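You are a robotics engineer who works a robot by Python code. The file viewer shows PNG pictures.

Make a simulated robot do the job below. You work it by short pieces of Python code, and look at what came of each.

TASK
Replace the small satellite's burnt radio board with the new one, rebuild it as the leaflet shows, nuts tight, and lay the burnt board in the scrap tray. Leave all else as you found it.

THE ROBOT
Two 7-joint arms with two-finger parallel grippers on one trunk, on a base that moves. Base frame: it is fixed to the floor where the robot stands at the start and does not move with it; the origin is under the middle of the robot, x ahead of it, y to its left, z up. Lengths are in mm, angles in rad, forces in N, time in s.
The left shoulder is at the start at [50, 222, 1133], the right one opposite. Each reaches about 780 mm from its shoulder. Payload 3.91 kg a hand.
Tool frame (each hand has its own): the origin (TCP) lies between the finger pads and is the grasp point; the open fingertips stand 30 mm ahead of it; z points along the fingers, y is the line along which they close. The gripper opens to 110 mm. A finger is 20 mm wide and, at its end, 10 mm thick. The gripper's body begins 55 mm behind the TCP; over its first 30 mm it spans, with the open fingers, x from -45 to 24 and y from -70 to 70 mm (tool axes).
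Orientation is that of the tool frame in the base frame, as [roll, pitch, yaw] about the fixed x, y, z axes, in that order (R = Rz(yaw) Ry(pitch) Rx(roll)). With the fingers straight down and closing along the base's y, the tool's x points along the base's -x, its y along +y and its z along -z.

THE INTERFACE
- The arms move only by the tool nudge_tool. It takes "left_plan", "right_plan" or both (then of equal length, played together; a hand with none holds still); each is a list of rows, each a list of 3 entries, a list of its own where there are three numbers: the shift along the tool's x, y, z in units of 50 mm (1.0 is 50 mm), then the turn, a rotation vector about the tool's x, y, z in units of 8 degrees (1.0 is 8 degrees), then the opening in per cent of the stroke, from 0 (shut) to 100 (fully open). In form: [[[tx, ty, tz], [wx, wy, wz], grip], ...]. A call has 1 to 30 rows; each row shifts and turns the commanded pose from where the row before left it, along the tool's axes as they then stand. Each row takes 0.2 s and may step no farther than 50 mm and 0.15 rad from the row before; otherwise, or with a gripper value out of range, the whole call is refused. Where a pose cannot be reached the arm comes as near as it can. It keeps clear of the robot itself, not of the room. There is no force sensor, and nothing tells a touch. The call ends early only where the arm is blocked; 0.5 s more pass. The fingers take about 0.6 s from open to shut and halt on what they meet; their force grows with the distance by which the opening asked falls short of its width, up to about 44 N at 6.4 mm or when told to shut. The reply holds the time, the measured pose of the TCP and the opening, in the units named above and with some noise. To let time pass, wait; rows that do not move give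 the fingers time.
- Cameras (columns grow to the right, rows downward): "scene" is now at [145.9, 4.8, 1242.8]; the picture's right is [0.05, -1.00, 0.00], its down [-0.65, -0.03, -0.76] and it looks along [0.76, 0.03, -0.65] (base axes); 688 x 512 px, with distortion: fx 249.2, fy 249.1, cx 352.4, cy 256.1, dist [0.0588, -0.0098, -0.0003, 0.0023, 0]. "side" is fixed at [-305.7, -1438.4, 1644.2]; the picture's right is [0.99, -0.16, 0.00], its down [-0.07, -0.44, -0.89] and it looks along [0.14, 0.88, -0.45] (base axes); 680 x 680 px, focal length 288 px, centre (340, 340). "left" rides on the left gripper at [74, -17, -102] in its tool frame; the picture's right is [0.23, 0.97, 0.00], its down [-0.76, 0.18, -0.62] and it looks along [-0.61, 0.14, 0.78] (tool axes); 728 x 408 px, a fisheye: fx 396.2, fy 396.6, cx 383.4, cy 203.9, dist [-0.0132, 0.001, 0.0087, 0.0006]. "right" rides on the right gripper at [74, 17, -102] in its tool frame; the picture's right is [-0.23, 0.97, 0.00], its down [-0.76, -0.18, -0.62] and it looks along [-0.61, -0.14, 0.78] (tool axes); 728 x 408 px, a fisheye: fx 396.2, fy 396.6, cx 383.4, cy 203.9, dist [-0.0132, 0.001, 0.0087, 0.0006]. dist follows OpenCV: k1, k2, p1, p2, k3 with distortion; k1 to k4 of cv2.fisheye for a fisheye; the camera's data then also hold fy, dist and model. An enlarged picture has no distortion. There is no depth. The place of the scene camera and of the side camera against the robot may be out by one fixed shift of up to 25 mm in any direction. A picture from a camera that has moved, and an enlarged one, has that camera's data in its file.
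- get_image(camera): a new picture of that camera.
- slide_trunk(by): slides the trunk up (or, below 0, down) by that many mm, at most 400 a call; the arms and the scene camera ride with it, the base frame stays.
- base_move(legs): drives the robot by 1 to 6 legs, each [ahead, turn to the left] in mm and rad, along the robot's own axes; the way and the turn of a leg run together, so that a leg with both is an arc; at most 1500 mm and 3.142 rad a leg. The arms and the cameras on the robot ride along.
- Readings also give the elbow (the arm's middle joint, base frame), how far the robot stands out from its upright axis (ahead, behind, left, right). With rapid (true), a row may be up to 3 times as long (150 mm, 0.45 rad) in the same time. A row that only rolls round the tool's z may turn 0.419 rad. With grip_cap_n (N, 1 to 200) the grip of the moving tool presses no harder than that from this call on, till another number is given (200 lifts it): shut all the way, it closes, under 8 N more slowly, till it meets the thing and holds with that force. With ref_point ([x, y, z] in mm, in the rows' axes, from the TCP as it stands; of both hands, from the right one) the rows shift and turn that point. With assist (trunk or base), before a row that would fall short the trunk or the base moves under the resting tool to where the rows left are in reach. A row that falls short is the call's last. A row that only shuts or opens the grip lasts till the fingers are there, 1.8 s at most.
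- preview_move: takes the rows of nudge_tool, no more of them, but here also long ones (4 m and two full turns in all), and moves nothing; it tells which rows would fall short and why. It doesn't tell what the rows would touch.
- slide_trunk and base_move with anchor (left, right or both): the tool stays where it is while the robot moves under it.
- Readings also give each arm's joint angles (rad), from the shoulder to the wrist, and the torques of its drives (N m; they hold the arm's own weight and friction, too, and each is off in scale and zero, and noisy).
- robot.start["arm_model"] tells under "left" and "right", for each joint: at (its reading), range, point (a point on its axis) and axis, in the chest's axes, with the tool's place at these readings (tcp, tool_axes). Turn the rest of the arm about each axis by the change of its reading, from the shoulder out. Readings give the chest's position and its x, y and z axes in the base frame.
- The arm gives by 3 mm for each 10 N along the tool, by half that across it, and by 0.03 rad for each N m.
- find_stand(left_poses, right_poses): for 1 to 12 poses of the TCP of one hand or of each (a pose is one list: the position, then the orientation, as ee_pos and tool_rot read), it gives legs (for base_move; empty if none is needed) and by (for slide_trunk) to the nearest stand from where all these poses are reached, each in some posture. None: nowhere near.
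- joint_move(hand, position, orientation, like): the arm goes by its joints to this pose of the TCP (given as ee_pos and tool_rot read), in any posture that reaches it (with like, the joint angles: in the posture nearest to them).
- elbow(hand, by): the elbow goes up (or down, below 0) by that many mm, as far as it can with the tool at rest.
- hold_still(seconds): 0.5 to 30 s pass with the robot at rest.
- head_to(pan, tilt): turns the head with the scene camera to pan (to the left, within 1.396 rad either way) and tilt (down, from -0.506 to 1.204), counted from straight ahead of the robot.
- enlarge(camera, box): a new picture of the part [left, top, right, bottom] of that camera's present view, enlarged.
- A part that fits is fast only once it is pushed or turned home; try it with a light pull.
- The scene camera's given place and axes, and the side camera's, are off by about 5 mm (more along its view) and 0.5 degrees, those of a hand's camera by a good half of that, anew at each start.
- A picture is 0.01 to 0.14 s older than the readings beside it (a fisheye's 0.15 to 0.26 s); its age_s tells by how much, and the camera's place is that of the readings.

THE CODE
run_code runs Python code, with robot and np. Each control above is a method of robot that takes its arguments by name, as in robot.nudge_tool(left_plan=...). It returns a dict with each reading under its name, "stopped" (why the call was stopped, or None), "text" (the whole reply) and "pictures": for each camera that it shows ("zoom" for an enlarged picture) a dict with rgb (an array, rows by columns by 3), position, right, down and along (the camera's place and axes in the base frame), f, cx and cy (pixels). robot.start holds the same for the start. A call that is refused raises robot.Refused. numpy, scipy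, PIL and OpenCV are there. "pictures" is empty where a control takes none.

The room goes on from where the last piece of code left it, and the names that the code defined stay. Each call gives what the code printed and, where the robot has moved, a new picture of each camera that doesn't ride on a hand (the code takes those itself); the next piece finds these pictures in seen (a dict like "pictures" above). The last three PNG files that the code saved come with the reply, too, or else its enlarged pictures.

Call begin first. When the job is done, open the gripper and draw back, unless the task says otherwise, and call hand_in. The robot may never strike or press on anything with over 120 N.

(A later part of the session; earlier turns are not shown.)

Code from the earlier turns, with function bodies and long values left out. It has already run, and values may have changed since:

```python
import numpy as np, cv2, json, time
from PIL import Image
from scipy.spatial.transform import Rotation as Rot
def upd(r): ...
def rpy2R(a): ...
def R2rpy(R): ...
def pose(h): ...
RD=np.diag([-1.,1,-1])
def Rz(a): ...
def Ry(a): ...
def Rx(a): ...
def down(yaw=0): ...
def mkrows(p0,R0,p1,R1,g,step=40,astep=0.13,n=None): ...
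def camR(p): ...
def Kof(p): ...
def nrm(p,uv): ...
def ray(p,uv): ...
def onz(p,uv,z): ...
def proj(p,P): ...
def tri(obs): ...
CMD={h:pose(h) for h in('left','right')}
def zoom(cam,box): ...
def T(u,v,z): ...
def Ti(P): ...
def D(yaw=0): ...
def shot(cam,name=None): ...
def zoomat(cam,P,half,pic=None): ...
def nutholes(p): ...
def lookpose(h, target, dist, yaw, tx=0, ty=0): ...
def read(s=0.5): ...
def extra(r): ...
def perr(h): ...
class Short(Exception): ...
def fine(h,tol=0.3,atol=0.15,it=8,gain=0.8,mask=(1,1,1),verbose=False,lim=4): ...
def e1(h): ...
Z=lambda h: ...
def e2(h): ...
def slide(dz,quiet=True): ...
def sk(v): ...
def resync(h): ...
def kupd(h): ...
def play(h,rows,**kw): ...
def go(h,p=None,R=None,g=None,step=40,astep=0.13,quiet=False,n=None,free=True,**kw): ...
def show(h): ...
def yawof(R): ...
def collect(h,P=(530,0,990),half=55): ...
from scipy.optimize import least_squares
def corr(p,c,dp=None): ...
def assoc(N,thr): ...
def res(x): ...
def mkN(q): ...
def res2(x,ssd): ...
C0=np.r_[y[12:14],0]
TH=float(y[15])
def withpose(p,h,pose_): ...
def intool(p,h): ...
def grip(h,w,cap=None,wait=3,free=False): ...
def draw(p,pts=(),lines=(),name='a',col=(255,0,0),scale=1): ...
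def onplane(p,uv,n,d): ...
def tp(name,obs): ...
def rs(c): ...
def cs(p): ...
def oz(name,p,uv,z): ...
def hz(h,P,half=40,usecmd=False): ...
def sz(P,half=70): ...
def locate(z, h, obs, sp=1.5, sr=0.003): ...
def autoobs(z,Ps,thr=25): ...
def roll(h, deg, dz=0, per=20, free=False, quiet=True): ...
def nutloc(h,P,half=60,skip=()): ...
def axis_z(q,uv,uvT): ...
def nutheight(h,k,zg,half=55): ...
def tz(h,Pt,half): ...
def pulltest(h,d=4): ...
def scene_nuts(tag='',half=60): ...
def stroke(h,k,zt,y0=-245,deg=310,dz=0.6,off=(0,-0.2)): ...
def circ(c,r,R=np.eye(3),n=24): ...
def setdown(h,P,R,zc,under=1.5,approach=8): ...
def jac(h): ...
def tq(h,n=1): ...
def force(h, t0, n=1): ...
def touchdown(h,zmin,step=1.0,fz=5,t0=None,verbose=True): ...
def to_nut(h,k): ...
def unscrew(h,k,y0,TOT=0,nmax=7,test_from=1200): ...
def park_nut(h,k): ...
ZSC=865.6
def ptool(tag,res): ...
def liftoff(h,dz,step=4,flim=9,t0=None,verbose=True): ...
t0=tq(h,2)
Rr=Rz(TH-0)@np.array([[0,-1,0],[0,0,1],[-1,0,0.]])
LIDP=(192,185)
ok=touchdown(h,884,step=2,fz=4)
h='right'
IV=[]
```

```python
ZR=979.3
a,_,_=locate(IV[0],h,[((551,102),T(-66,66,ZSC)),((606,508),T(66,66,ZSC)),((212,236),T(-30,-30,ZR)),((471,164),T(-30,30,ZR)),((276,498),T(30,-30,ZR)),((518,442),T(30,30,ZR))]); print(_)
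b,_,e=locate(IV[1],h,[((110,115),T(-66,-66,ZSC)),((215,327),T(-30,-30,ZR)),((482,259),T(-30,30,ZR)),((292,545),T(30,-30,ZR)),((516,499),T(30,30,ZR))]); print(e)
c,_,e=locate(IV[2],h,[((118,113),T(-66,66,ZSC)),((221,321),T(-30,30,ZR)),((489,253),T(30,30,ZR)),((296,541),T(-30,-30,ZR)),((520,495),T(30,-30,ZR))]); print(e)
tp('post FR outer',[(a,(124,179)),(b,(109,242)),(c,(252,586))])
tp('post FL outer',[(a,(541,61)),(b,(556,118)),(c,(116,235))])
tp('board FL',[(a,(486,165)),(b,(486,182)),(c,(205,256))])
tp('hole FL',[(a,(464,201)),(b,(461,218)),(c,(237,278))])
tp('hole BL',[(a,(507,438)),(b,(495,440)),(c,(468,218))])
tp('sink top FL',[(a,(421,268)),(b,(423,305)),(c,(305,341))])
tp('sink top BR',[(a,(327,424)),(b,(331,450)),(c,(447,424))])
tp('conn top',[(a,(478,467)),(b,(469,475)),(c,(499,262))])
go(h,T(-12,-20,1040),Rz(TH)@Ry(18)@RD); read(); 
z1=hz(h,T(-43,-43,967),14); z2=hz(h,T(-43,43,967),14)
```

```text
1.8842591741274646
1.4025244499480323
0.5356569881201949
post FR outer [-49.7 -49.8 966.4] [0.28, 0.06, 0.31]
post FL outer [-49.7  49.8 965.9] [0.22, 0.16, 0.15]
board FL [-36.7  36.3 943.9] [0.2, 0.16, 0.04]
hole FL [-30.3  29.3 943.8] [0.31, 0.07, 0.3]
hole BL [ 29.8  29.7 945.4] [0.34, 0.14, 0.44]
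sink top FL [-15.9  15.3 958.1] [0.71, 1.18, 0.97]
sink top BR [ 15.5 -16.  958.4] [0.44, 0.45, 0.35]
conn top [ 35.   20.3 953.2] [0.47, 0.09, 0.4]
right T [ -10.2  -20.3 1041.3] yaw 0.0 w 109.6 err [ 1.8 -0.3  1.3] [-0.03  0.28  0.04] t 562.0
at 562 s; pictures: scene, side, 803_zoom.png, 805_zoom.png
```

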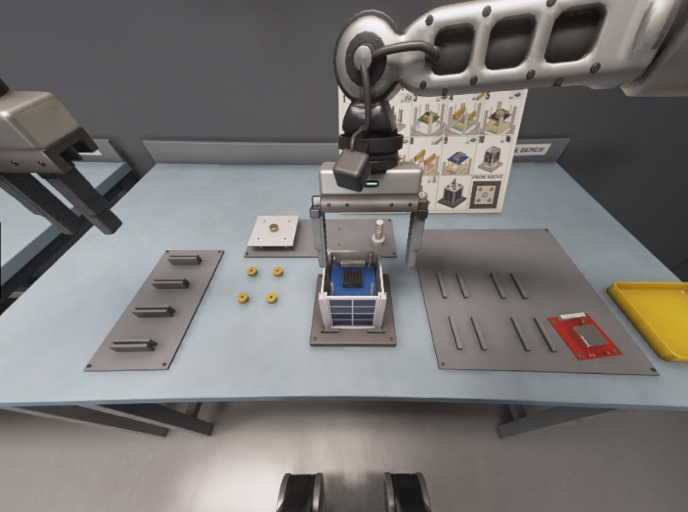

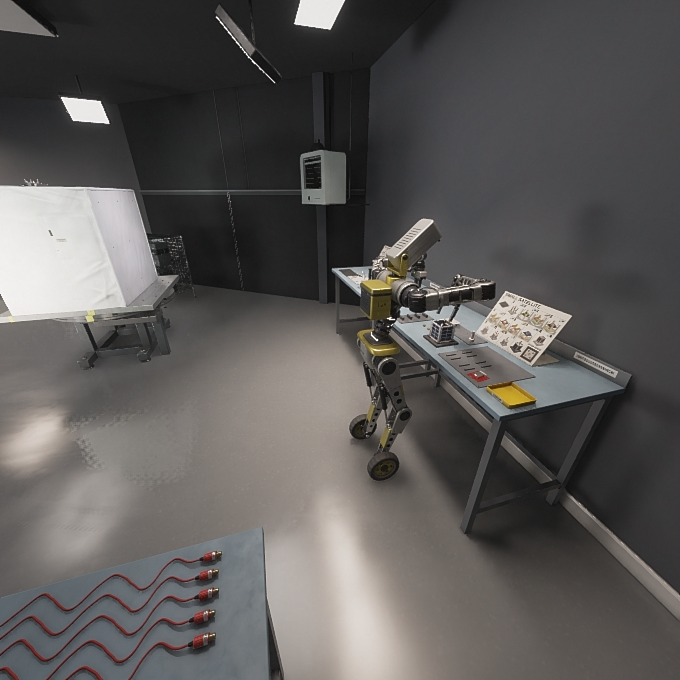

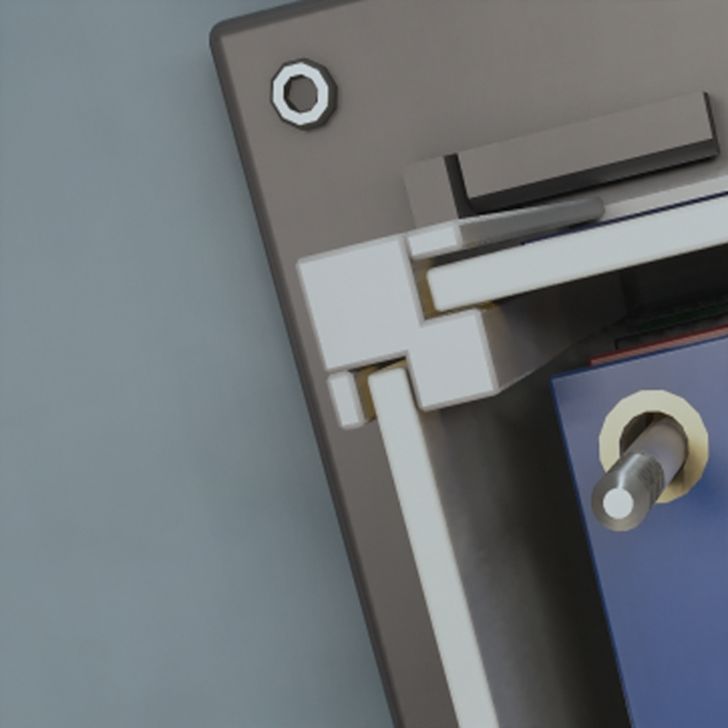

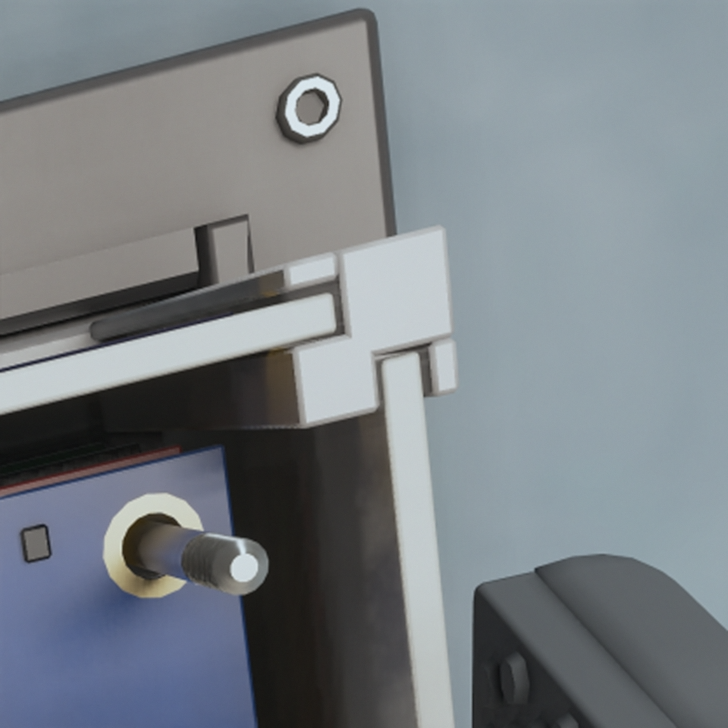

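```python
def rect(p,z,uc,vc,half,name='a',N=700,grid=5,O=None,ax=None):
    # top view: up is +u, left is +v
    s=np.linspace(half,-half,N); Uu,Vv=np.meshgrid(uc+s,vc+s,indexing='ij')
    P=np.stack([Uu,Vv,np.full_like(Uu,z)],-1).reshape(-1,3)@Rz(TH).T+C0
    uv=proj(p,P).reshape(N,N,2).astype(np.float32); im=cv2.remap(p['rgb'],uv[...,0],uv[...,1],cv2.INTER_CUBIC)
    ov=im.copy(); k=(N-1)/(2*half)
    for t in np.arange(np.ceil((uc-half)/grid)*grid,uc+half,grid):
        y=int(round((uc+half-t)*k)); cv2.line(ov,(0,y),(N,y),(255,0,0),1); cv2.putText(im,'%g'%t,(2,y-2),0,0.4,(255,255,0),1); cv2.putText(ov,'%g'%t,(2,y-2),0,0.4,(255,255,0),1)
    for t in np.arange(np.ceil((vc-half)/grid)*grid,vc+half,grid):
        x=int(round((vc+half-t)*k)); cv2.line(ov,(x,0),(x,N),(255,0,0),1); cv2.putText(im,'%g'%t,(x+2,12),0,0.4,(255,255,0),1); cv2.putText(ov,'%g'%t,(x+2,12),0,0.4,(255,255,0),1)
    im=cv2.addWeighted(im,.65,ov,.35,0); Image.fromarray(im).save(name+'.png'); return im
q1,_,e=locate(z1,h,[((302,94),T(-66,-66,ZSC)),((618,502),T(-30,-30,ZR)),((297,261),T(-50,-50,966.3))]); print(e)
q2,_,e=locate(z2,h,[((311,107),T(-66,66,ZSC)),((243,567),T(-30,30,ZR)),((444,226),T(-50,50,966.3))]); print(e)
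rect(q1,966.3,-42,-42,12,'a',grid=2); rect(q2,966.3,-42,42,12,'b',grid=2)
z3=sz(T(-45,-45,966),22)
Image.fromarray(z3['rgb']).save('c.png')
```

```text
0.5225735484619349
0.8581429281250621
at 562 s; pictures: a.png, b.png, c.png
```

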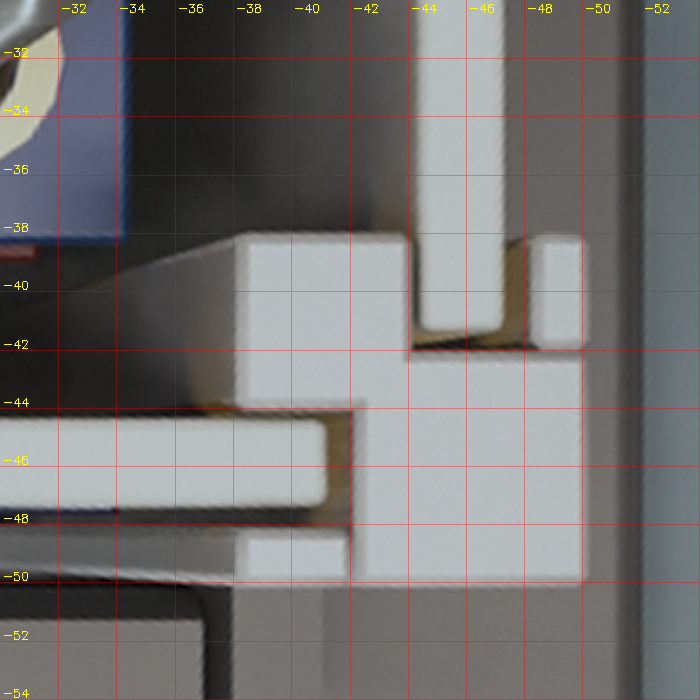

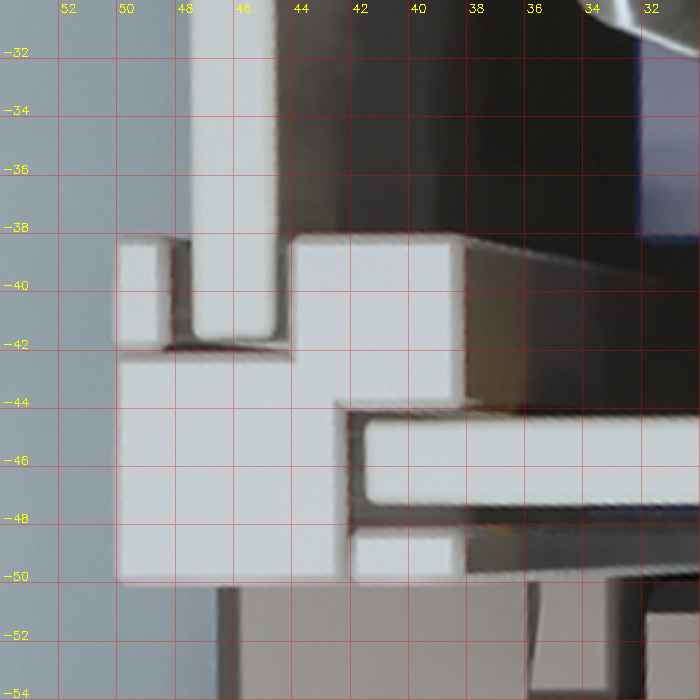

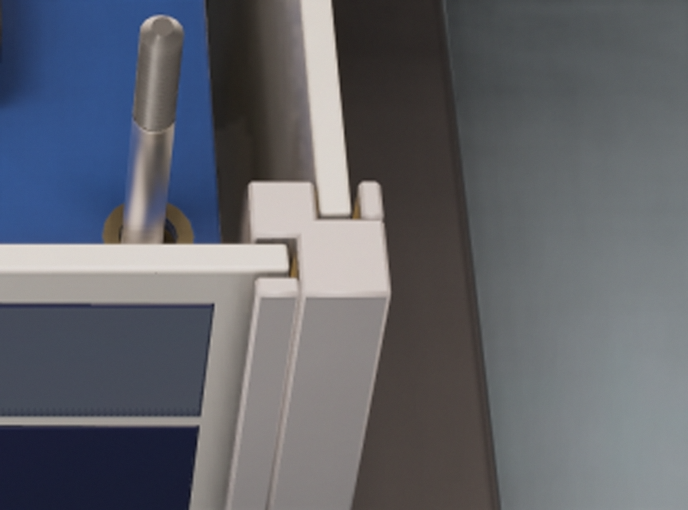

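```python
go('right',T(0,-20,1090),D(0),quiet=True); go('right',T(-20,-320,1100),D(0))
h='left'
RV=[]
for p,R in [(T(-45,340,975),D(-90)),(T(80,340,975),D(-90)),(T(0,365,1000),D(0))]:
    go(h,p+[0,0,40],R,quiet=True); go(h,p,R); read(); RV.append(hz(h,T(Ti(p)[0],365,870),55))
```

```text
right T [ -20.3 -319.2 1098.3] yaw 0.1 w 109.6 err [-0.3  0.8 -1.7] [0.21 0.11 0.09] t 565.6
left T [-45.7 339.3 975. ] yaw -89.8 w 31.5 err [-0.7 -0.7  0. ] [-0.17  0.15  0.18] t 569.5
left T [ 79.8 339.  974.9] yaw -89.6 w 31.5 err [-0.2 -1.  -0.1] [-0.17  0.26  0.35] t 571.9
left T [   2.1  364.7 1000. ] yaw 0.0 w 31.5 err [ 2.1 -0.3  0. ] [-0.09 -0.    0.03] t 576.5
at 577 s; pictures: scene, side, 815_zoom.png, 820_zoom.png, 825_zoom.png
```

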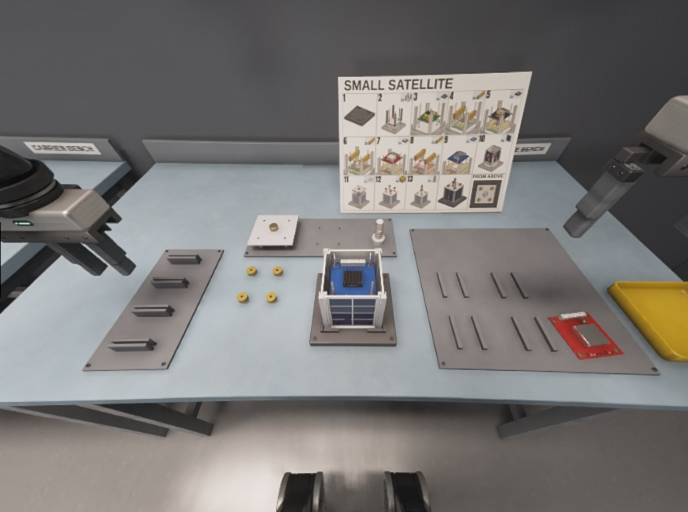

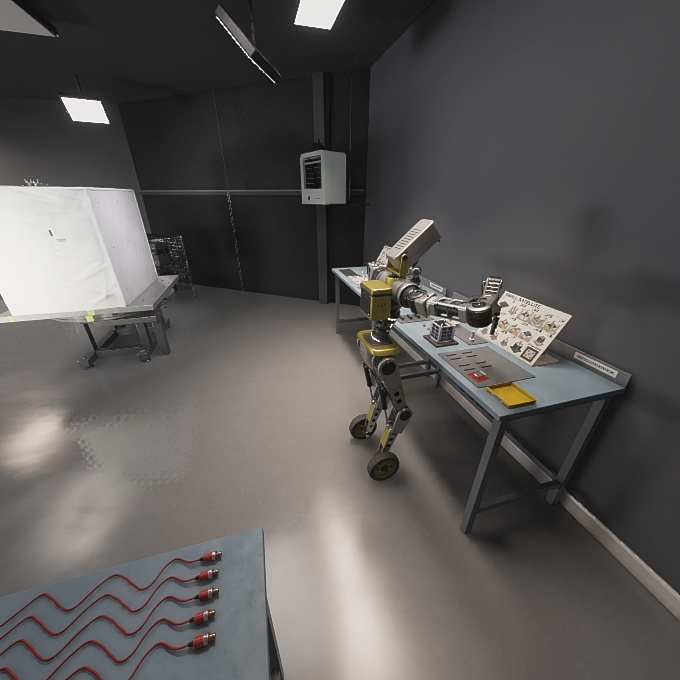

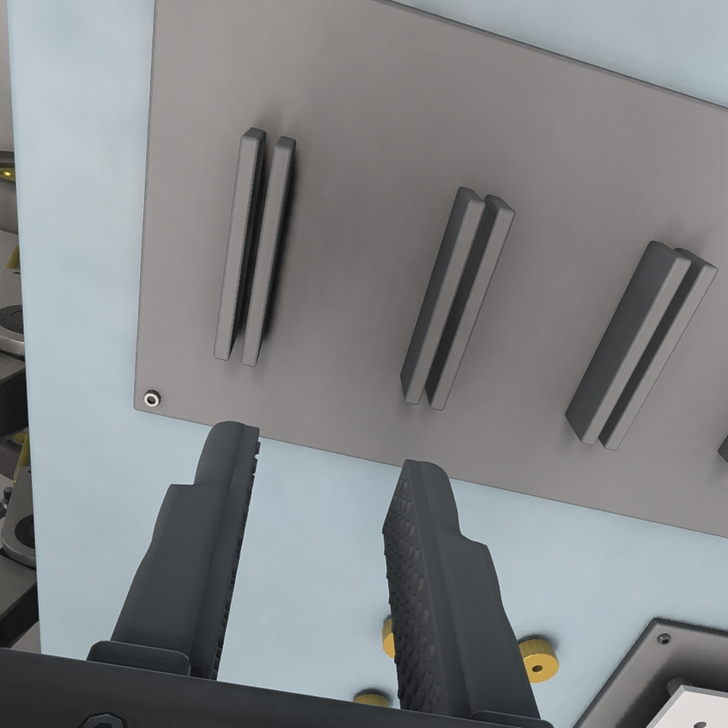

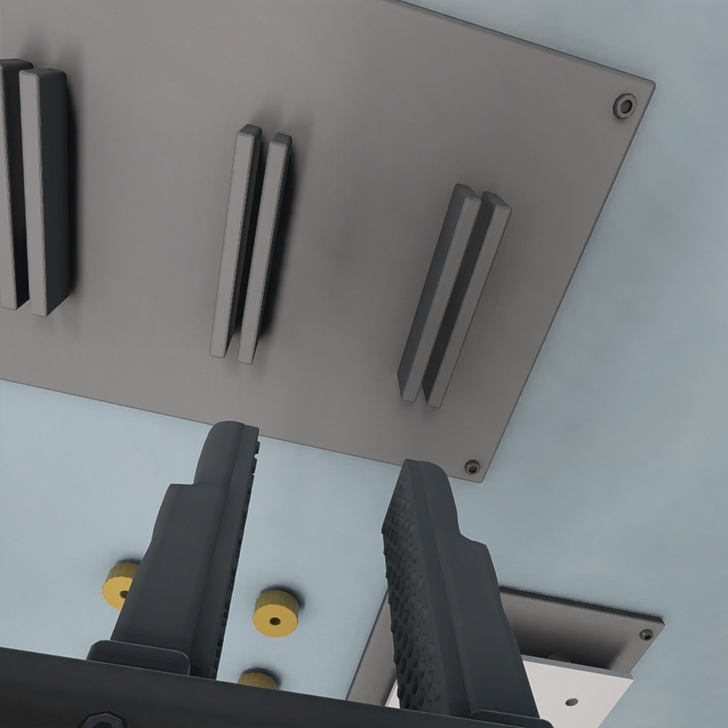

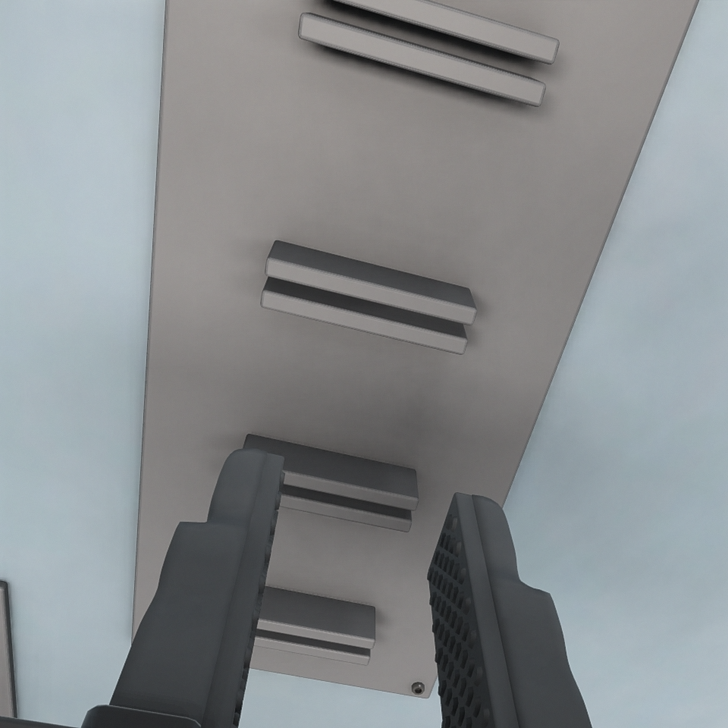

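```python
a,b,c=RV
tp('s2 far wall R end far corner',[(a,(443,410)),(b,(46,317)),(c,(260,306))])
tp('s2 near wall R end near',[(a,(405,403)),(b,(2,308)),(c,(266,257))])
tp('s3 far wall L end far',[(a,(718,269)),(b,(291,143)),(c,(410,532))])
tp('s1 far wall R end far',[(a,(256,366)),(c,(299,39))])
tp('screw BR',[(b,(472,467)),(c,(418,688))])
rect(a,874,-42,365,45,'a'); rect(b,874,80,365,45,'b')
```

```text
s2 far wall R end far corner [ -6.1 335.3 877.1] [0.45, 0.13, 0.48]
s2 near wall R end near [-18.9 334.9 876.8] [0.21, 0.06, 0.2]
s3 far wall L end far [ 56.3 395.1 876.6] [0.83, 0.22, 0.66]
s1 far wall R end far [-67.7 335.4 876.2] [0.28, 0.28]
screw BR [ 78.7 381.9 966.4] [27.7, 27.7]
at 577 s; pictures: a.png, b.png
```

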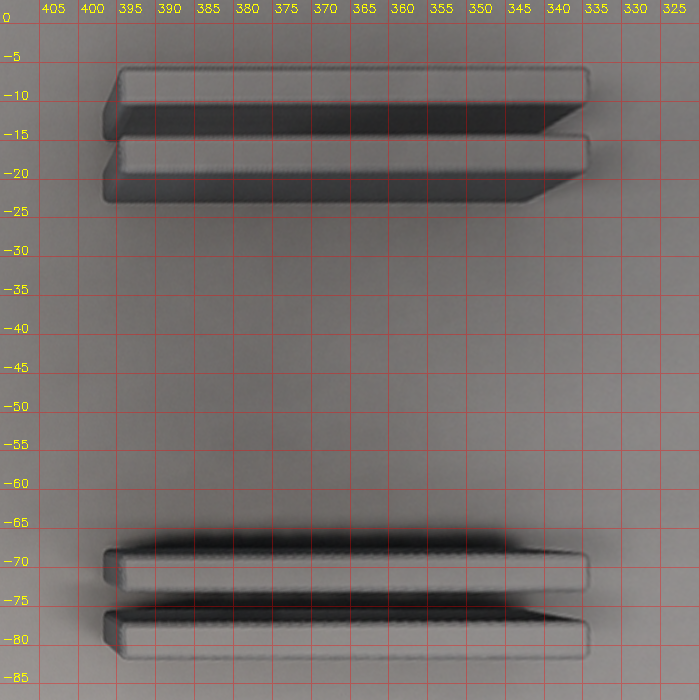

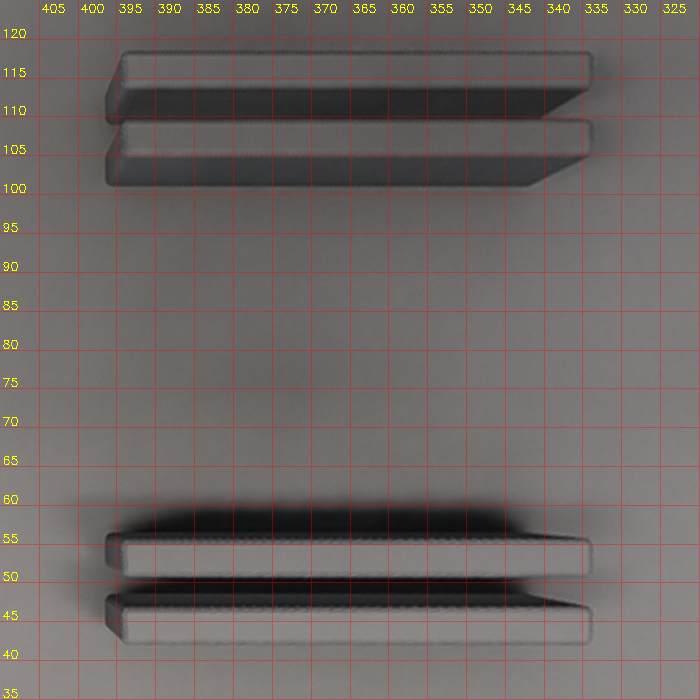

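```python
go(h,T(0,365,1060),D(0),quiet=True); go(h,T(-46,100,1060),D(-90),g=14/1.1,quiet=True); go(h,T(-46,0,1040),D(-90)); go(h,T(-46,0,1015),D(-90)); read()
zp=hz(h,T(-40,10,960),50)
```

```text
left T [ -47.7   -0.5 1042.7] yaw -89.8 w 13.7 err [-1.7 -0.5  2.7] [0.29 0.03 0.18] t 581.8
left T [ -46.4    0.6 1016. ] yaw -89.8 w 13.7 err [-0.4  0.6  1. ] [0.17 0.03 0.18] t 582.5
at 583 s; pictures: scene, side, 833_zoom.png
```

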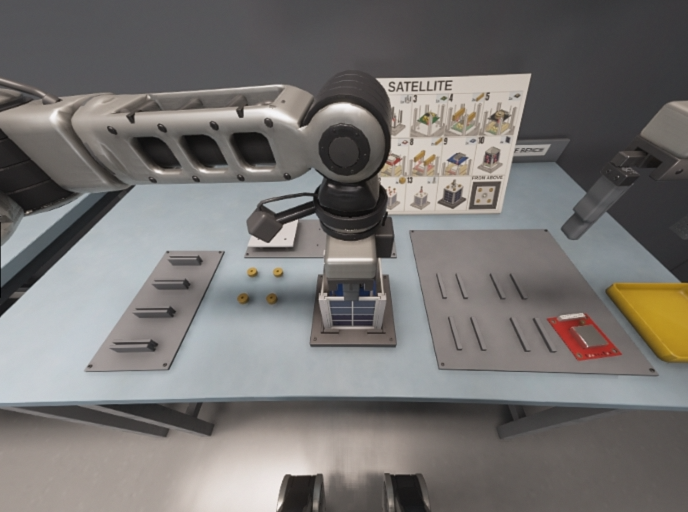

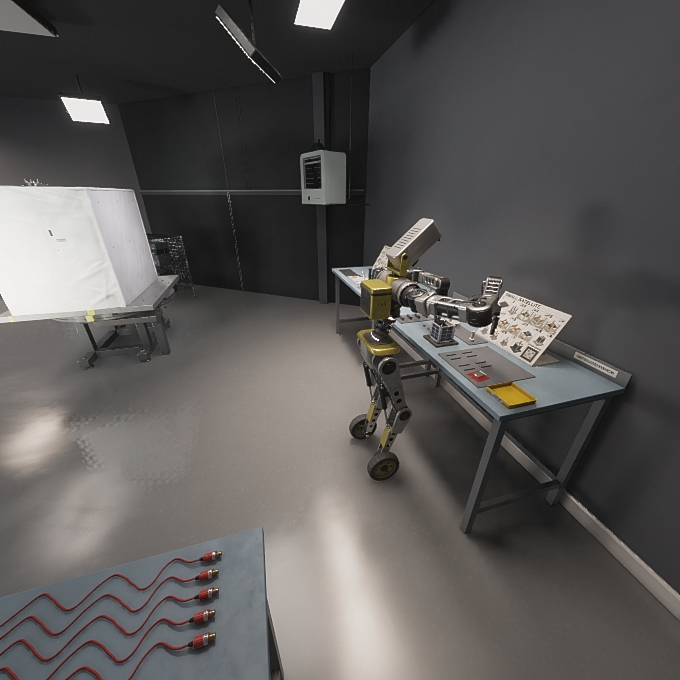

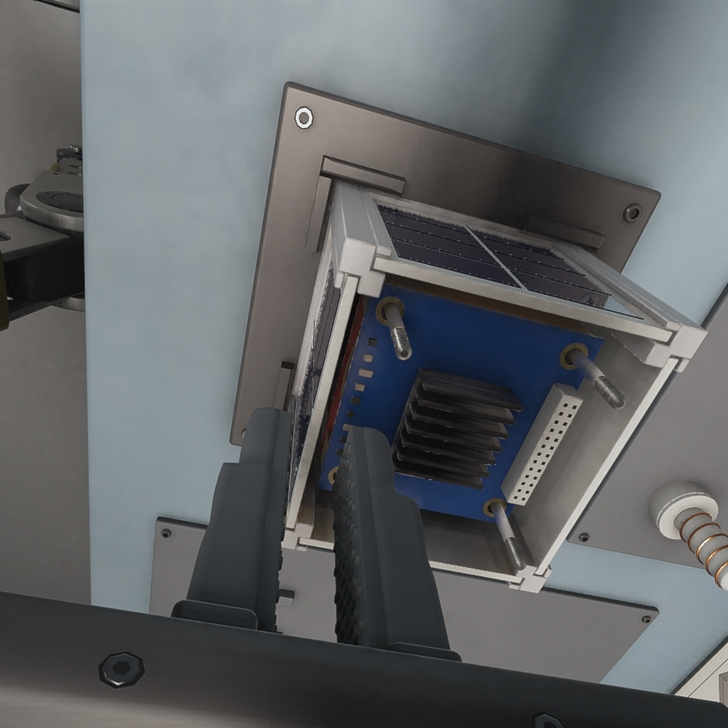

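```python
q,pt,Rt=ptool('p',locate(zp,h,[((304,117),T(-66,66,ZSC)),((632,212),T(66,66,ZSC)),((405,354),T(-30,30,ZR)),((619,402),T(30,30,ZR)),((521,566),T(30,-30,ZR))]))
go(h,T(-46,0,983),D(-90),step=8); t0=tq(h,2)
print(grip(h,0,cap=30,wait=4), force(h,t0,2))
ok=liftoff(h,10,step=2.5,t0=t0)
if ok: ok=liftoff(h,100,step=12.5,t0=t0)
zs=sz(T(-46,0,990),90); zP=tz(h,[0,0,70],50)
```

```text
p vis [ -47.13    1.52 1017.08] cmd [ -46.06    0.07 1015.14] rot [ 0.22 -0.26  0.01] res 1.0
left T [-45.8   0.6 983. ] yaw -89.7 w 13.7 err [0.2 0.6 0. ] [ 0.17 -0.03  0.3 ] t 584.4
1.7 [ 0.206  0.041 -0.478]
   z 985.5 err [ 0.5  1.6 -1. ] F [ 0.3 -0.4 -1.6]
   z 988.0 err [0.2 2.2 0.2] F [ 0.4 -0.3 -1.9]
   z 990.5 err [0.9 1.2 0.4] F [ 0.1 -0.1 -1.2]
   z 993.0 err [-0.7  0.7 -0.8] F [ 0.2 -0.2 -1.4]
   z 1005.5 err [ 0.5 -0.3 -0.7] F [-0.4  0.9  0.5]
   z 1018.0 err [ 1.1  0.2 -0.9] F [-0.5  1.9 -1.1]
   z 1030.5 err [-0.1 -0.6  0.2] F [-0.1 -0.1 -1.9]
   z 1043.0 err [ 0.7  0.3 -0.5] F [-0.2 -0.1 -1.3]
   z 1055.5 err [1.1 0.8 0.4] F [-0.8 -0.2 -1.4]
   z 1068.0 err [1.6 0.4 0.2] F [-0.4 -0.2 -1.3]
   z 1080.5 err [-0.5  1.  -0.8] F [-0.6 -0.3 -2.3]
   z 1093.0 err [ 1.  -0.1 -1. ] F [-0.3 -0.3 -1.1]
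at 600 s; pictures: scene, side, 852_zoom.png, 854_zoom.png
```

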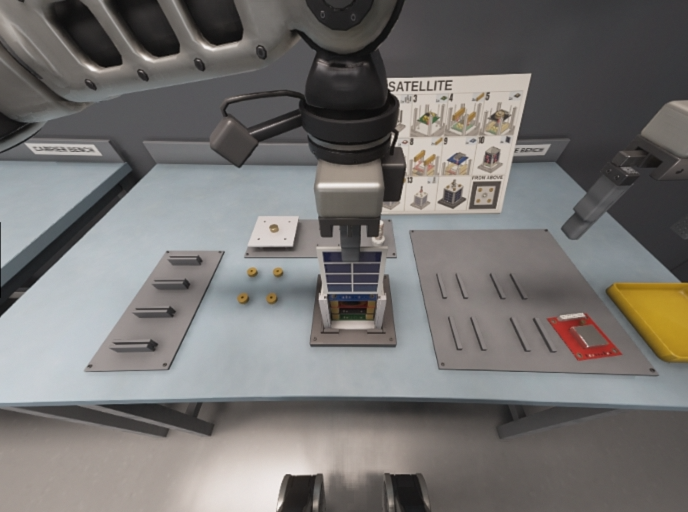

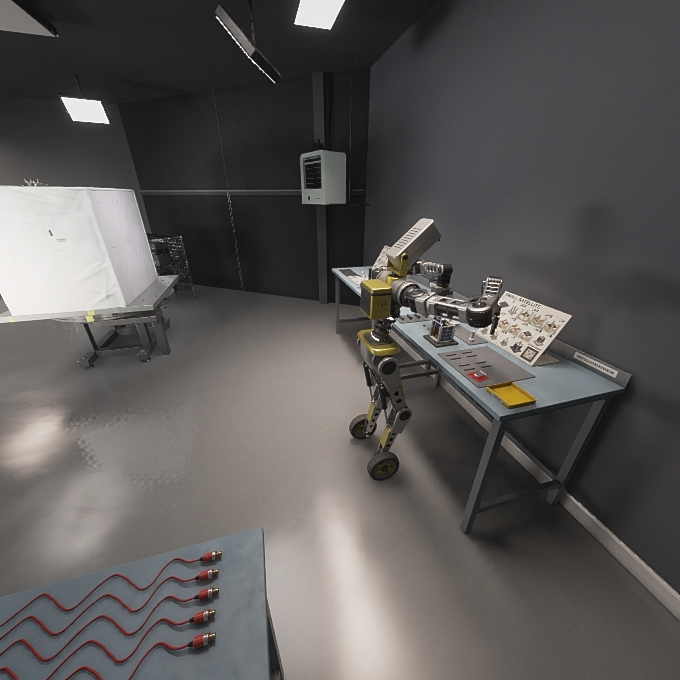

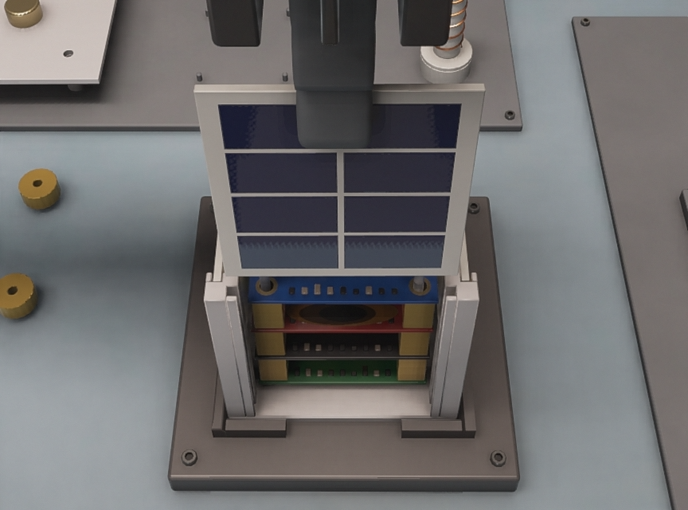

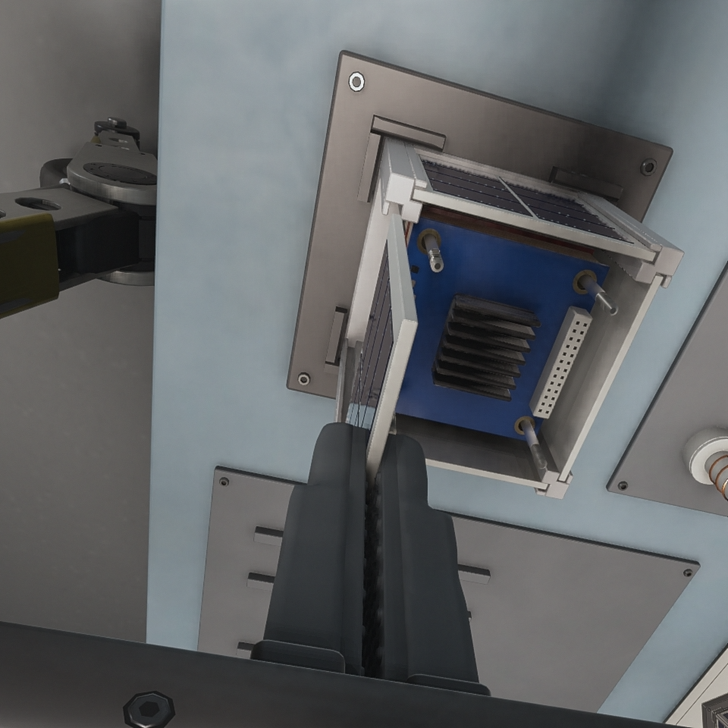

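```python
def locs(z,obs):
    def r_(d): 
        q=dict(z); q['position']=z['position']+d[:3]; q['right'],q['down'],q['along']=(Rot.from_rotvec(d[3:]).as_matrix()@camR(z)).T
        return q,np.r_[np.concatenate([(proj(q,P)[0]-uv)/0.7 for uv,P in obs]),d[:3]/1.2,d[3:]/0.002]
    s=least_squares(lambda d:r_(d)[1],np.zeros(6),x_scale='jac'); q,r=r_(s.x); return q,np.abs(r[:-6]).max()*.7
qs,e=locs(zs,[((189,456.5),T(-66,66,ZSC)),((498,457),T(-66,-66,ZSC)),((205,300),T(-50,50,966.3)),((478.5,300),T(-50,-50,966.3))]); print(e)
nu=Rz(TH)[:,0]; nv=Rz(TH)[:,1]
def onu(p,uv,u): return Ti(onplane(p,uv,nu,T(u,0,0)@nu))
def onv(p,uv,v): return Ti(onplane(p,uv,nv,T(0,v,0)@nv))
for uv in [(194.5,92),(484.5,91),(224.5,275.5),(459,275)]: print(onu(qs,uv,-47))
print('stack',[onu(qs,(340,y),-36)[2].round(1) for y in (303,331,359,382)],'floor',onu(qs,(340,416),-50))
for uv in [(404,319),(418,322),(389,213),(402,215)]: print(onplane(zP,uv,[1,0,0],41.4))
SLOT=[-74.5,-12.5,49.5,111.5]; ZRK=876.5
go(h,T(-46,0,1115),D(-90),quiet=True); go(h,T(SLOT[0],365,1115),D(-90),step=25); go(h,T(SLOT[0],365,1010),D(-90),step=20); go(h,T(SLOT[0],365,998),D(-90),step=4); read()
zr=tz(h,[10,0,116],55); Image.fromarray(zr['rgb']).save('a.png')
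```

```text
1.2596039122050229
[ -47.      41.422 1075.042]
[ -47.     -40.951 1075.371]
[-47.     41.818 978.458]
[-47.    -41.655 978.852]
stack [np.float64(941.2), np.float64(919.3), np.float64(895.4), np.float64(874.2)] floor [-50.      1.336 870.172]
[41.4   -2.089 11.471]
[41.4    0.477 11.66 ]
[ 41.4   -3.24 100.87]
[ 41.4     0.654 102.891]
left T [ -76.   364.9 1115.6] yaw -89.9 w 1.7 err [-1.5 -0.1  0.6] [0.17 0.09 0.12] t 603.8
left T [ -74.5  364.8 1010. ] yaw -89.9 w 1.7 err [-0.  -0.2  0. ] [0.17 0.09 0.12] t 605.5
left T [-73.7 365.3 997.5] yaw -89.9 w 1.7 err [ 0.8  0.3 -0.5] [0.17 0.09 0.12] t 606.6
at 607 s; pictures: scene, side, a.png
```

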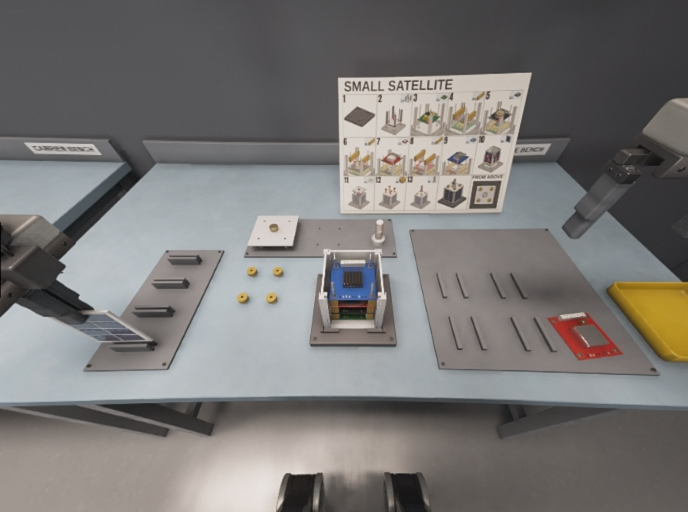

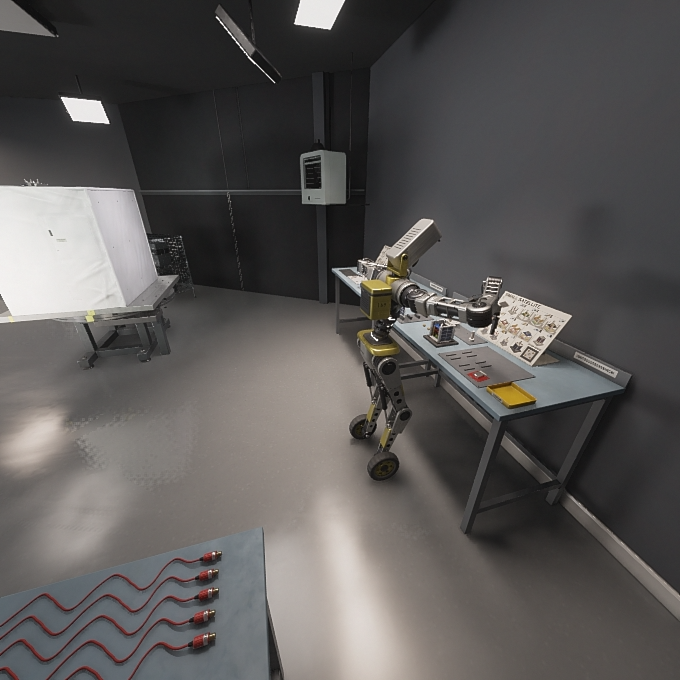

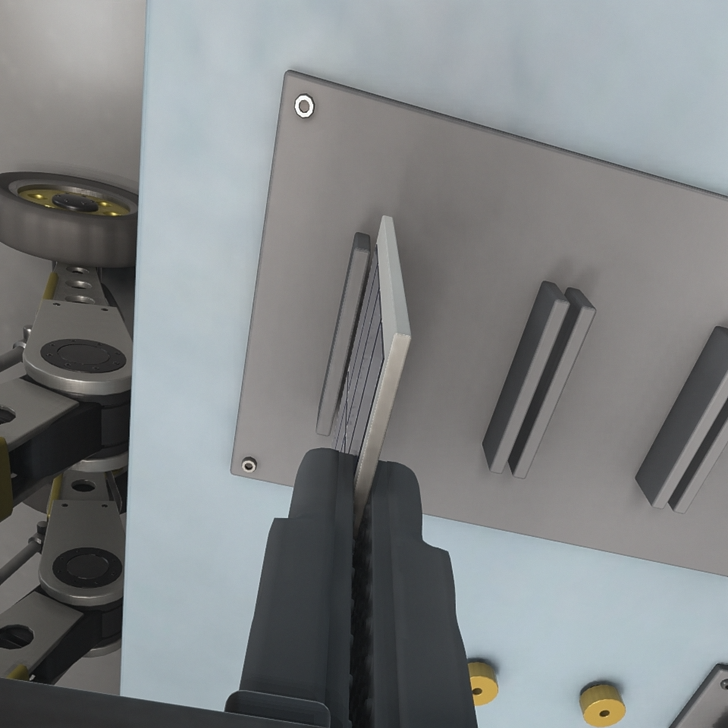

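```python
def rect2(p,z,uc,vc,hu,hv,name=None,Nu=600,Nv=700,gu=1,gv=10):
    Uu,Vv=np.meshgrid(uc+np.linspace(hu,-hu,Nu),vc+np.linspace(hv,-hv,Nv),indexing='ij')
    P=np.stack([Uu,Vv,np.full_like(Uu,z)],-1).reshape(-1,3)@Rz(TH).T+C0
    uv=proj(p,P).reshape(Nu,Nv,2).astype(np.float32); im=cv2.remap(p['rgb'],uv[...,0],uv[...,1],cv2.INTER_CUBIC)
    f=im.astype(np.float32); lo,hi=np.percentile(f,[0.5,99.7]); im=np.clip((f-lo)/(hi-lo)*255,0,255).astype(np.uint8)
    ov=im.copy(); ku=(Nu-1)/(2*hu); kv=(Nv-1)/(2*hv); tx=[]
    for t in np.arange(np.ceil((uc-hu)/gu)*gu,uc+hu,gu):
        y=int(round((uc+hu-t)*ku)); cv2.line(ov,(0,y),(Nv,y),(255,0,0),1); tx.append(('%g'%t,(2,y-2)))
    for t in np.arange(np.ceil((vc-hv)/gv)*gv,vc+hv,gv):
        x=int(round((vc+hv-t)*kv)); cv2.line(ov,(x,0),(x,Nu),(255,0,0),1); tx.append(('%g'%t,(x+2,12)))
    im=cv2.addWeighted(im,.7,ov,.3,0)
    for s,xy in tx: cv2.putText(im,s,xy,0,0.4,(255,255,0),1)
    if name: Image.fromarray(im).save(name+'.png')
    return im
go(h,T(SLOT[0],365,992),D(-90),step=3); read()
zr=hz(h,T(SLOT[0],372,877),28)
_=rect2(zr,877.5,SLOT[0],370,10,45,'a')
Image.fromarray(zr['rgb']).save('b.png')
```

```text
left T [-72.7 365.4 991.1] yaw -89.9 w 1.7 err [ 1.8  0.4 -0.9] [0.17 0.09 0.12] t 607.8
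at 608 s; pictures: scene, side, a.png, b.png
```

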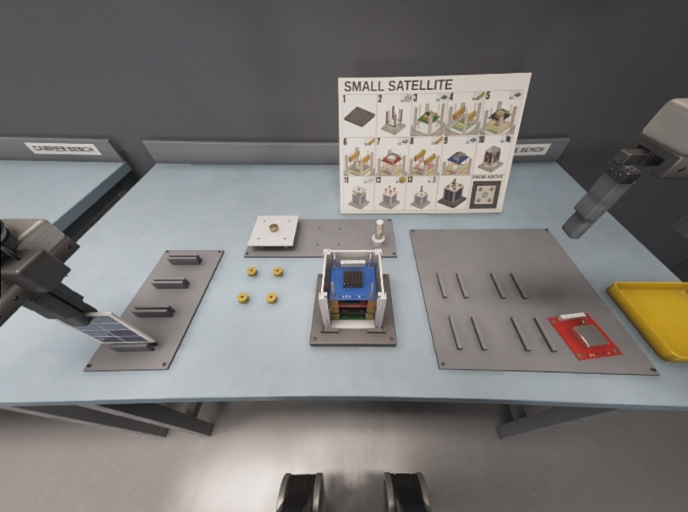

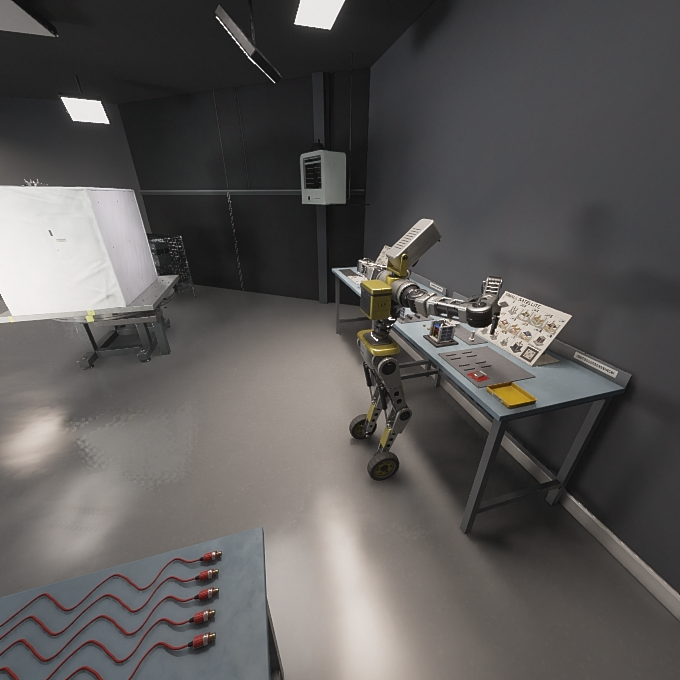

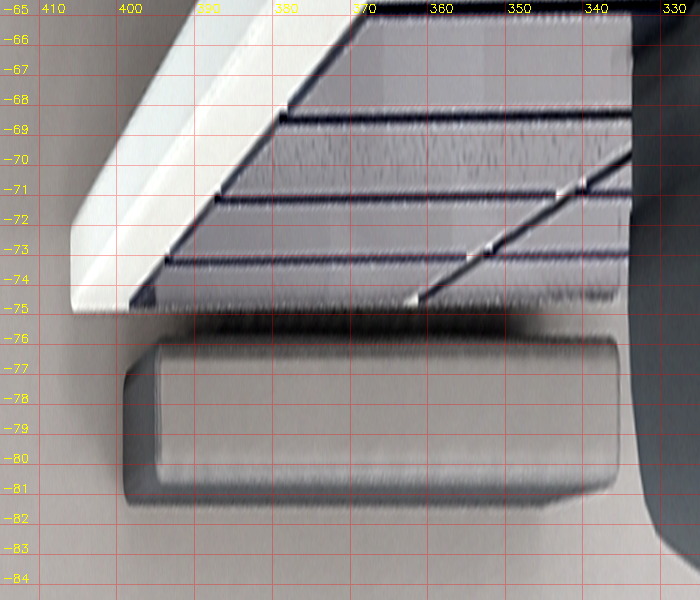

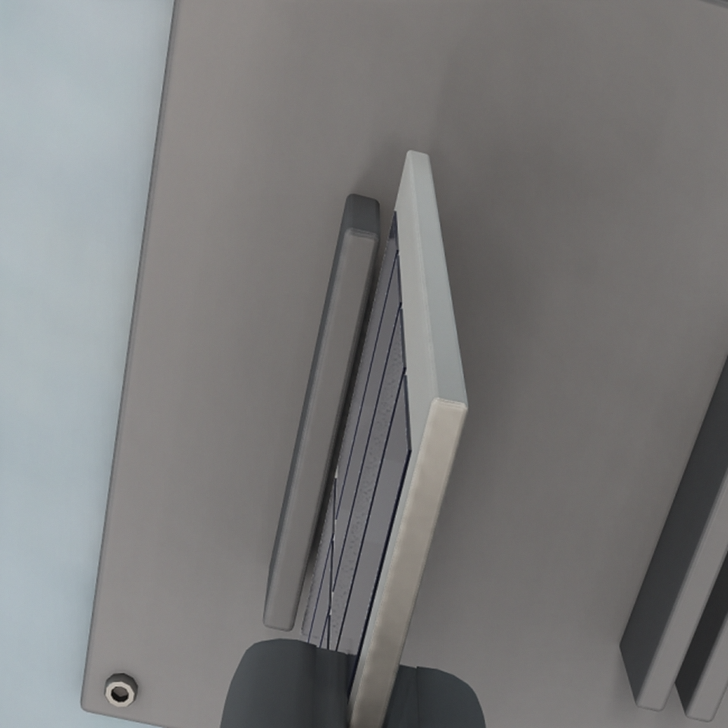

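```python
def nud(h,du=0,dv=0,dz=0,dyaw=0,**kw):
    p,R=CMD[h]; kw.setdefault('free',False); kw.setdefault('quiet',True)
    return go(h,p+Rz(TH)@np.array([du,dv,dz],float),Rz(dyaw)@R,**kw)
nud(h,du=-0.4,dyaw=-0.3); read(); t0=tq(h,3)
zr=hz(h,T(SLOT[0],372,877),28); _=rect2(zr,877.5,SLOT[0],370,6,45,'a',Nu=360)
ok=touchdown(h,985,step=1,fz=3.5,t0=t0); print(ok)
zr=hz(h,T(SLOT[0],372,877),28); _=rect2(zr,876.5,SLOT[0],370,6,45,'b',Nu=360)
```

```text
z 990.9 meas 991.0 F [-0.   0.  -0.1]
   z 989.9 meas 988.9 F [-0.8  0.1  1.5]
   z 988.9 meas 988.6 F [-0.3 -0.   0.5]
   z 987.9 meas 987.6 F [ 0.1 -0.   1.4]
   z 986.9 meas 987.8 F [ 0.6 -0.1  0.4]
   z 985.9 meas 985.1 F [ 0.2 -0.1  0.9]
False
at 613 s; pictures: scene, side, a.png, b.png
```

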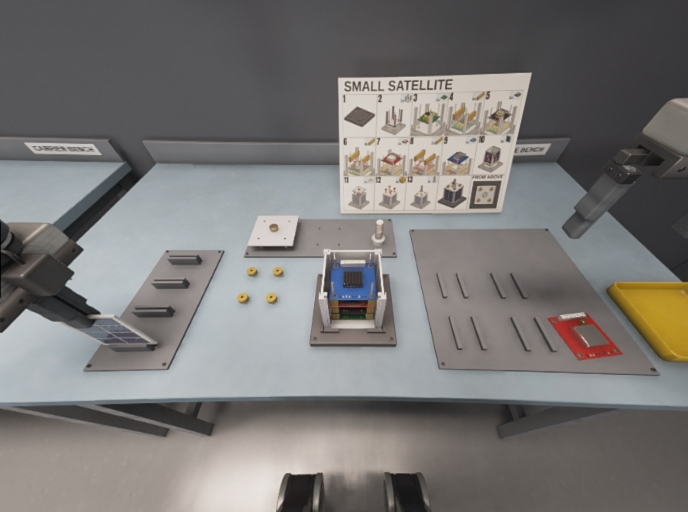

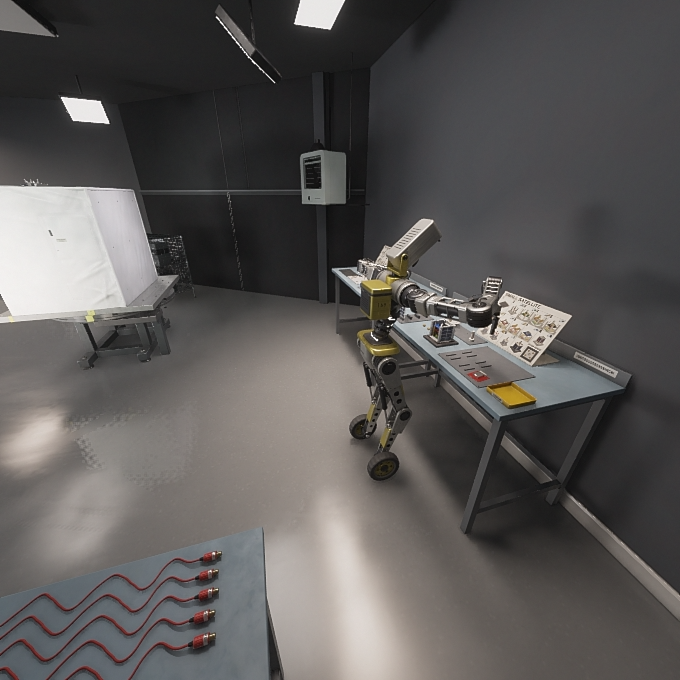

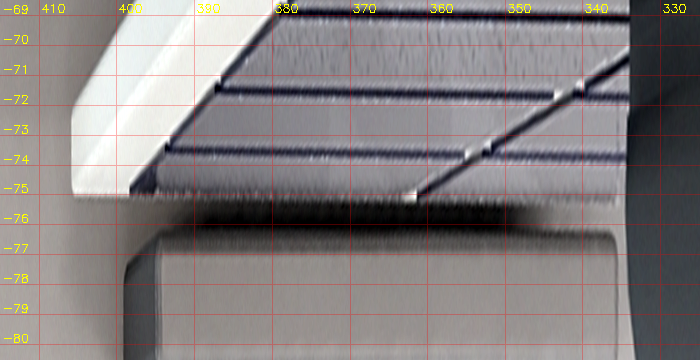

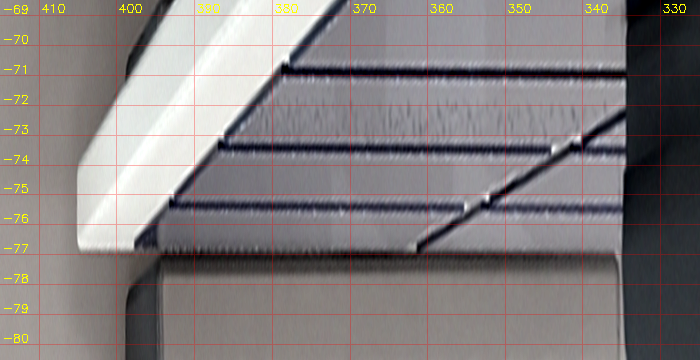

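```python
ok=touchdown(h,971,step=3.5,fz=5,t0=t0); print(ok)
if not ok: ok=touchdown(h,964,step=1,fz=3.5,t0=t0); print(ok)
assert ok and CMD[h][0][2]<970
nud(h,dz=0.8); RACK={'F':(Ti(CMD[h][0]),CMD[h][1])}; print(RACK['F'][0])
grip(h,14); read(); zr=hz(h,T(SLOT[0],372,930),45)
nud(h,dz=30,step=8); go(h,T(SLOT[0],365,1060),D(-90),quiet=True)
go(h,T(46,100,1060),D(-90),quiet=True); go(h,T(46,0,1040),D(-90)); go(h,T(46,0,1005),D(-90)); read()
zp=hz(h,T(30,10,960),50)
```

```text
z 982.4 meas 983.7 F [-1.1 -0.1  1.2]
   z 978.9 meas 979.7 F [-0.3 -0.   0.5]
   z 975.4 meas 975.0 F [ 0.7 -0.1  0.5]
   z 971.9 meas 971.4 F [ 0.5 -0.1  0.3]
False
   z 970.9 meas 971.7 F [-1. -0.  1.]
   z 969.9 meas 969.8 F [-0.4  0.   0.6]
   z 968.9 meas 970.1 F [ 0.9 -0.1  0.3]
   z 967.9 meas 968.5 F [ 1.  -0.2  1.5]
   z 966.9 meas 968.5 F [-0.2 -0.   4.4]
True
[-74.661 365.047 967.679]
left T [  48.3   -1.1 1040.4] yaw -89.8 w 13.8 err [ 2.3 -1.1  0.4] [ 0.29 -0.03  0.18] t 624.7
left T [  47.9    0.4 1004.5] yaw -89.9 w 13.8 err [ 1.9  0.4 -0.5] [ 0.06 -0.09  0.07] t 625.9
at 626 s; pictures: scene, side, 897_zoom.png, 905_zoom.png
```

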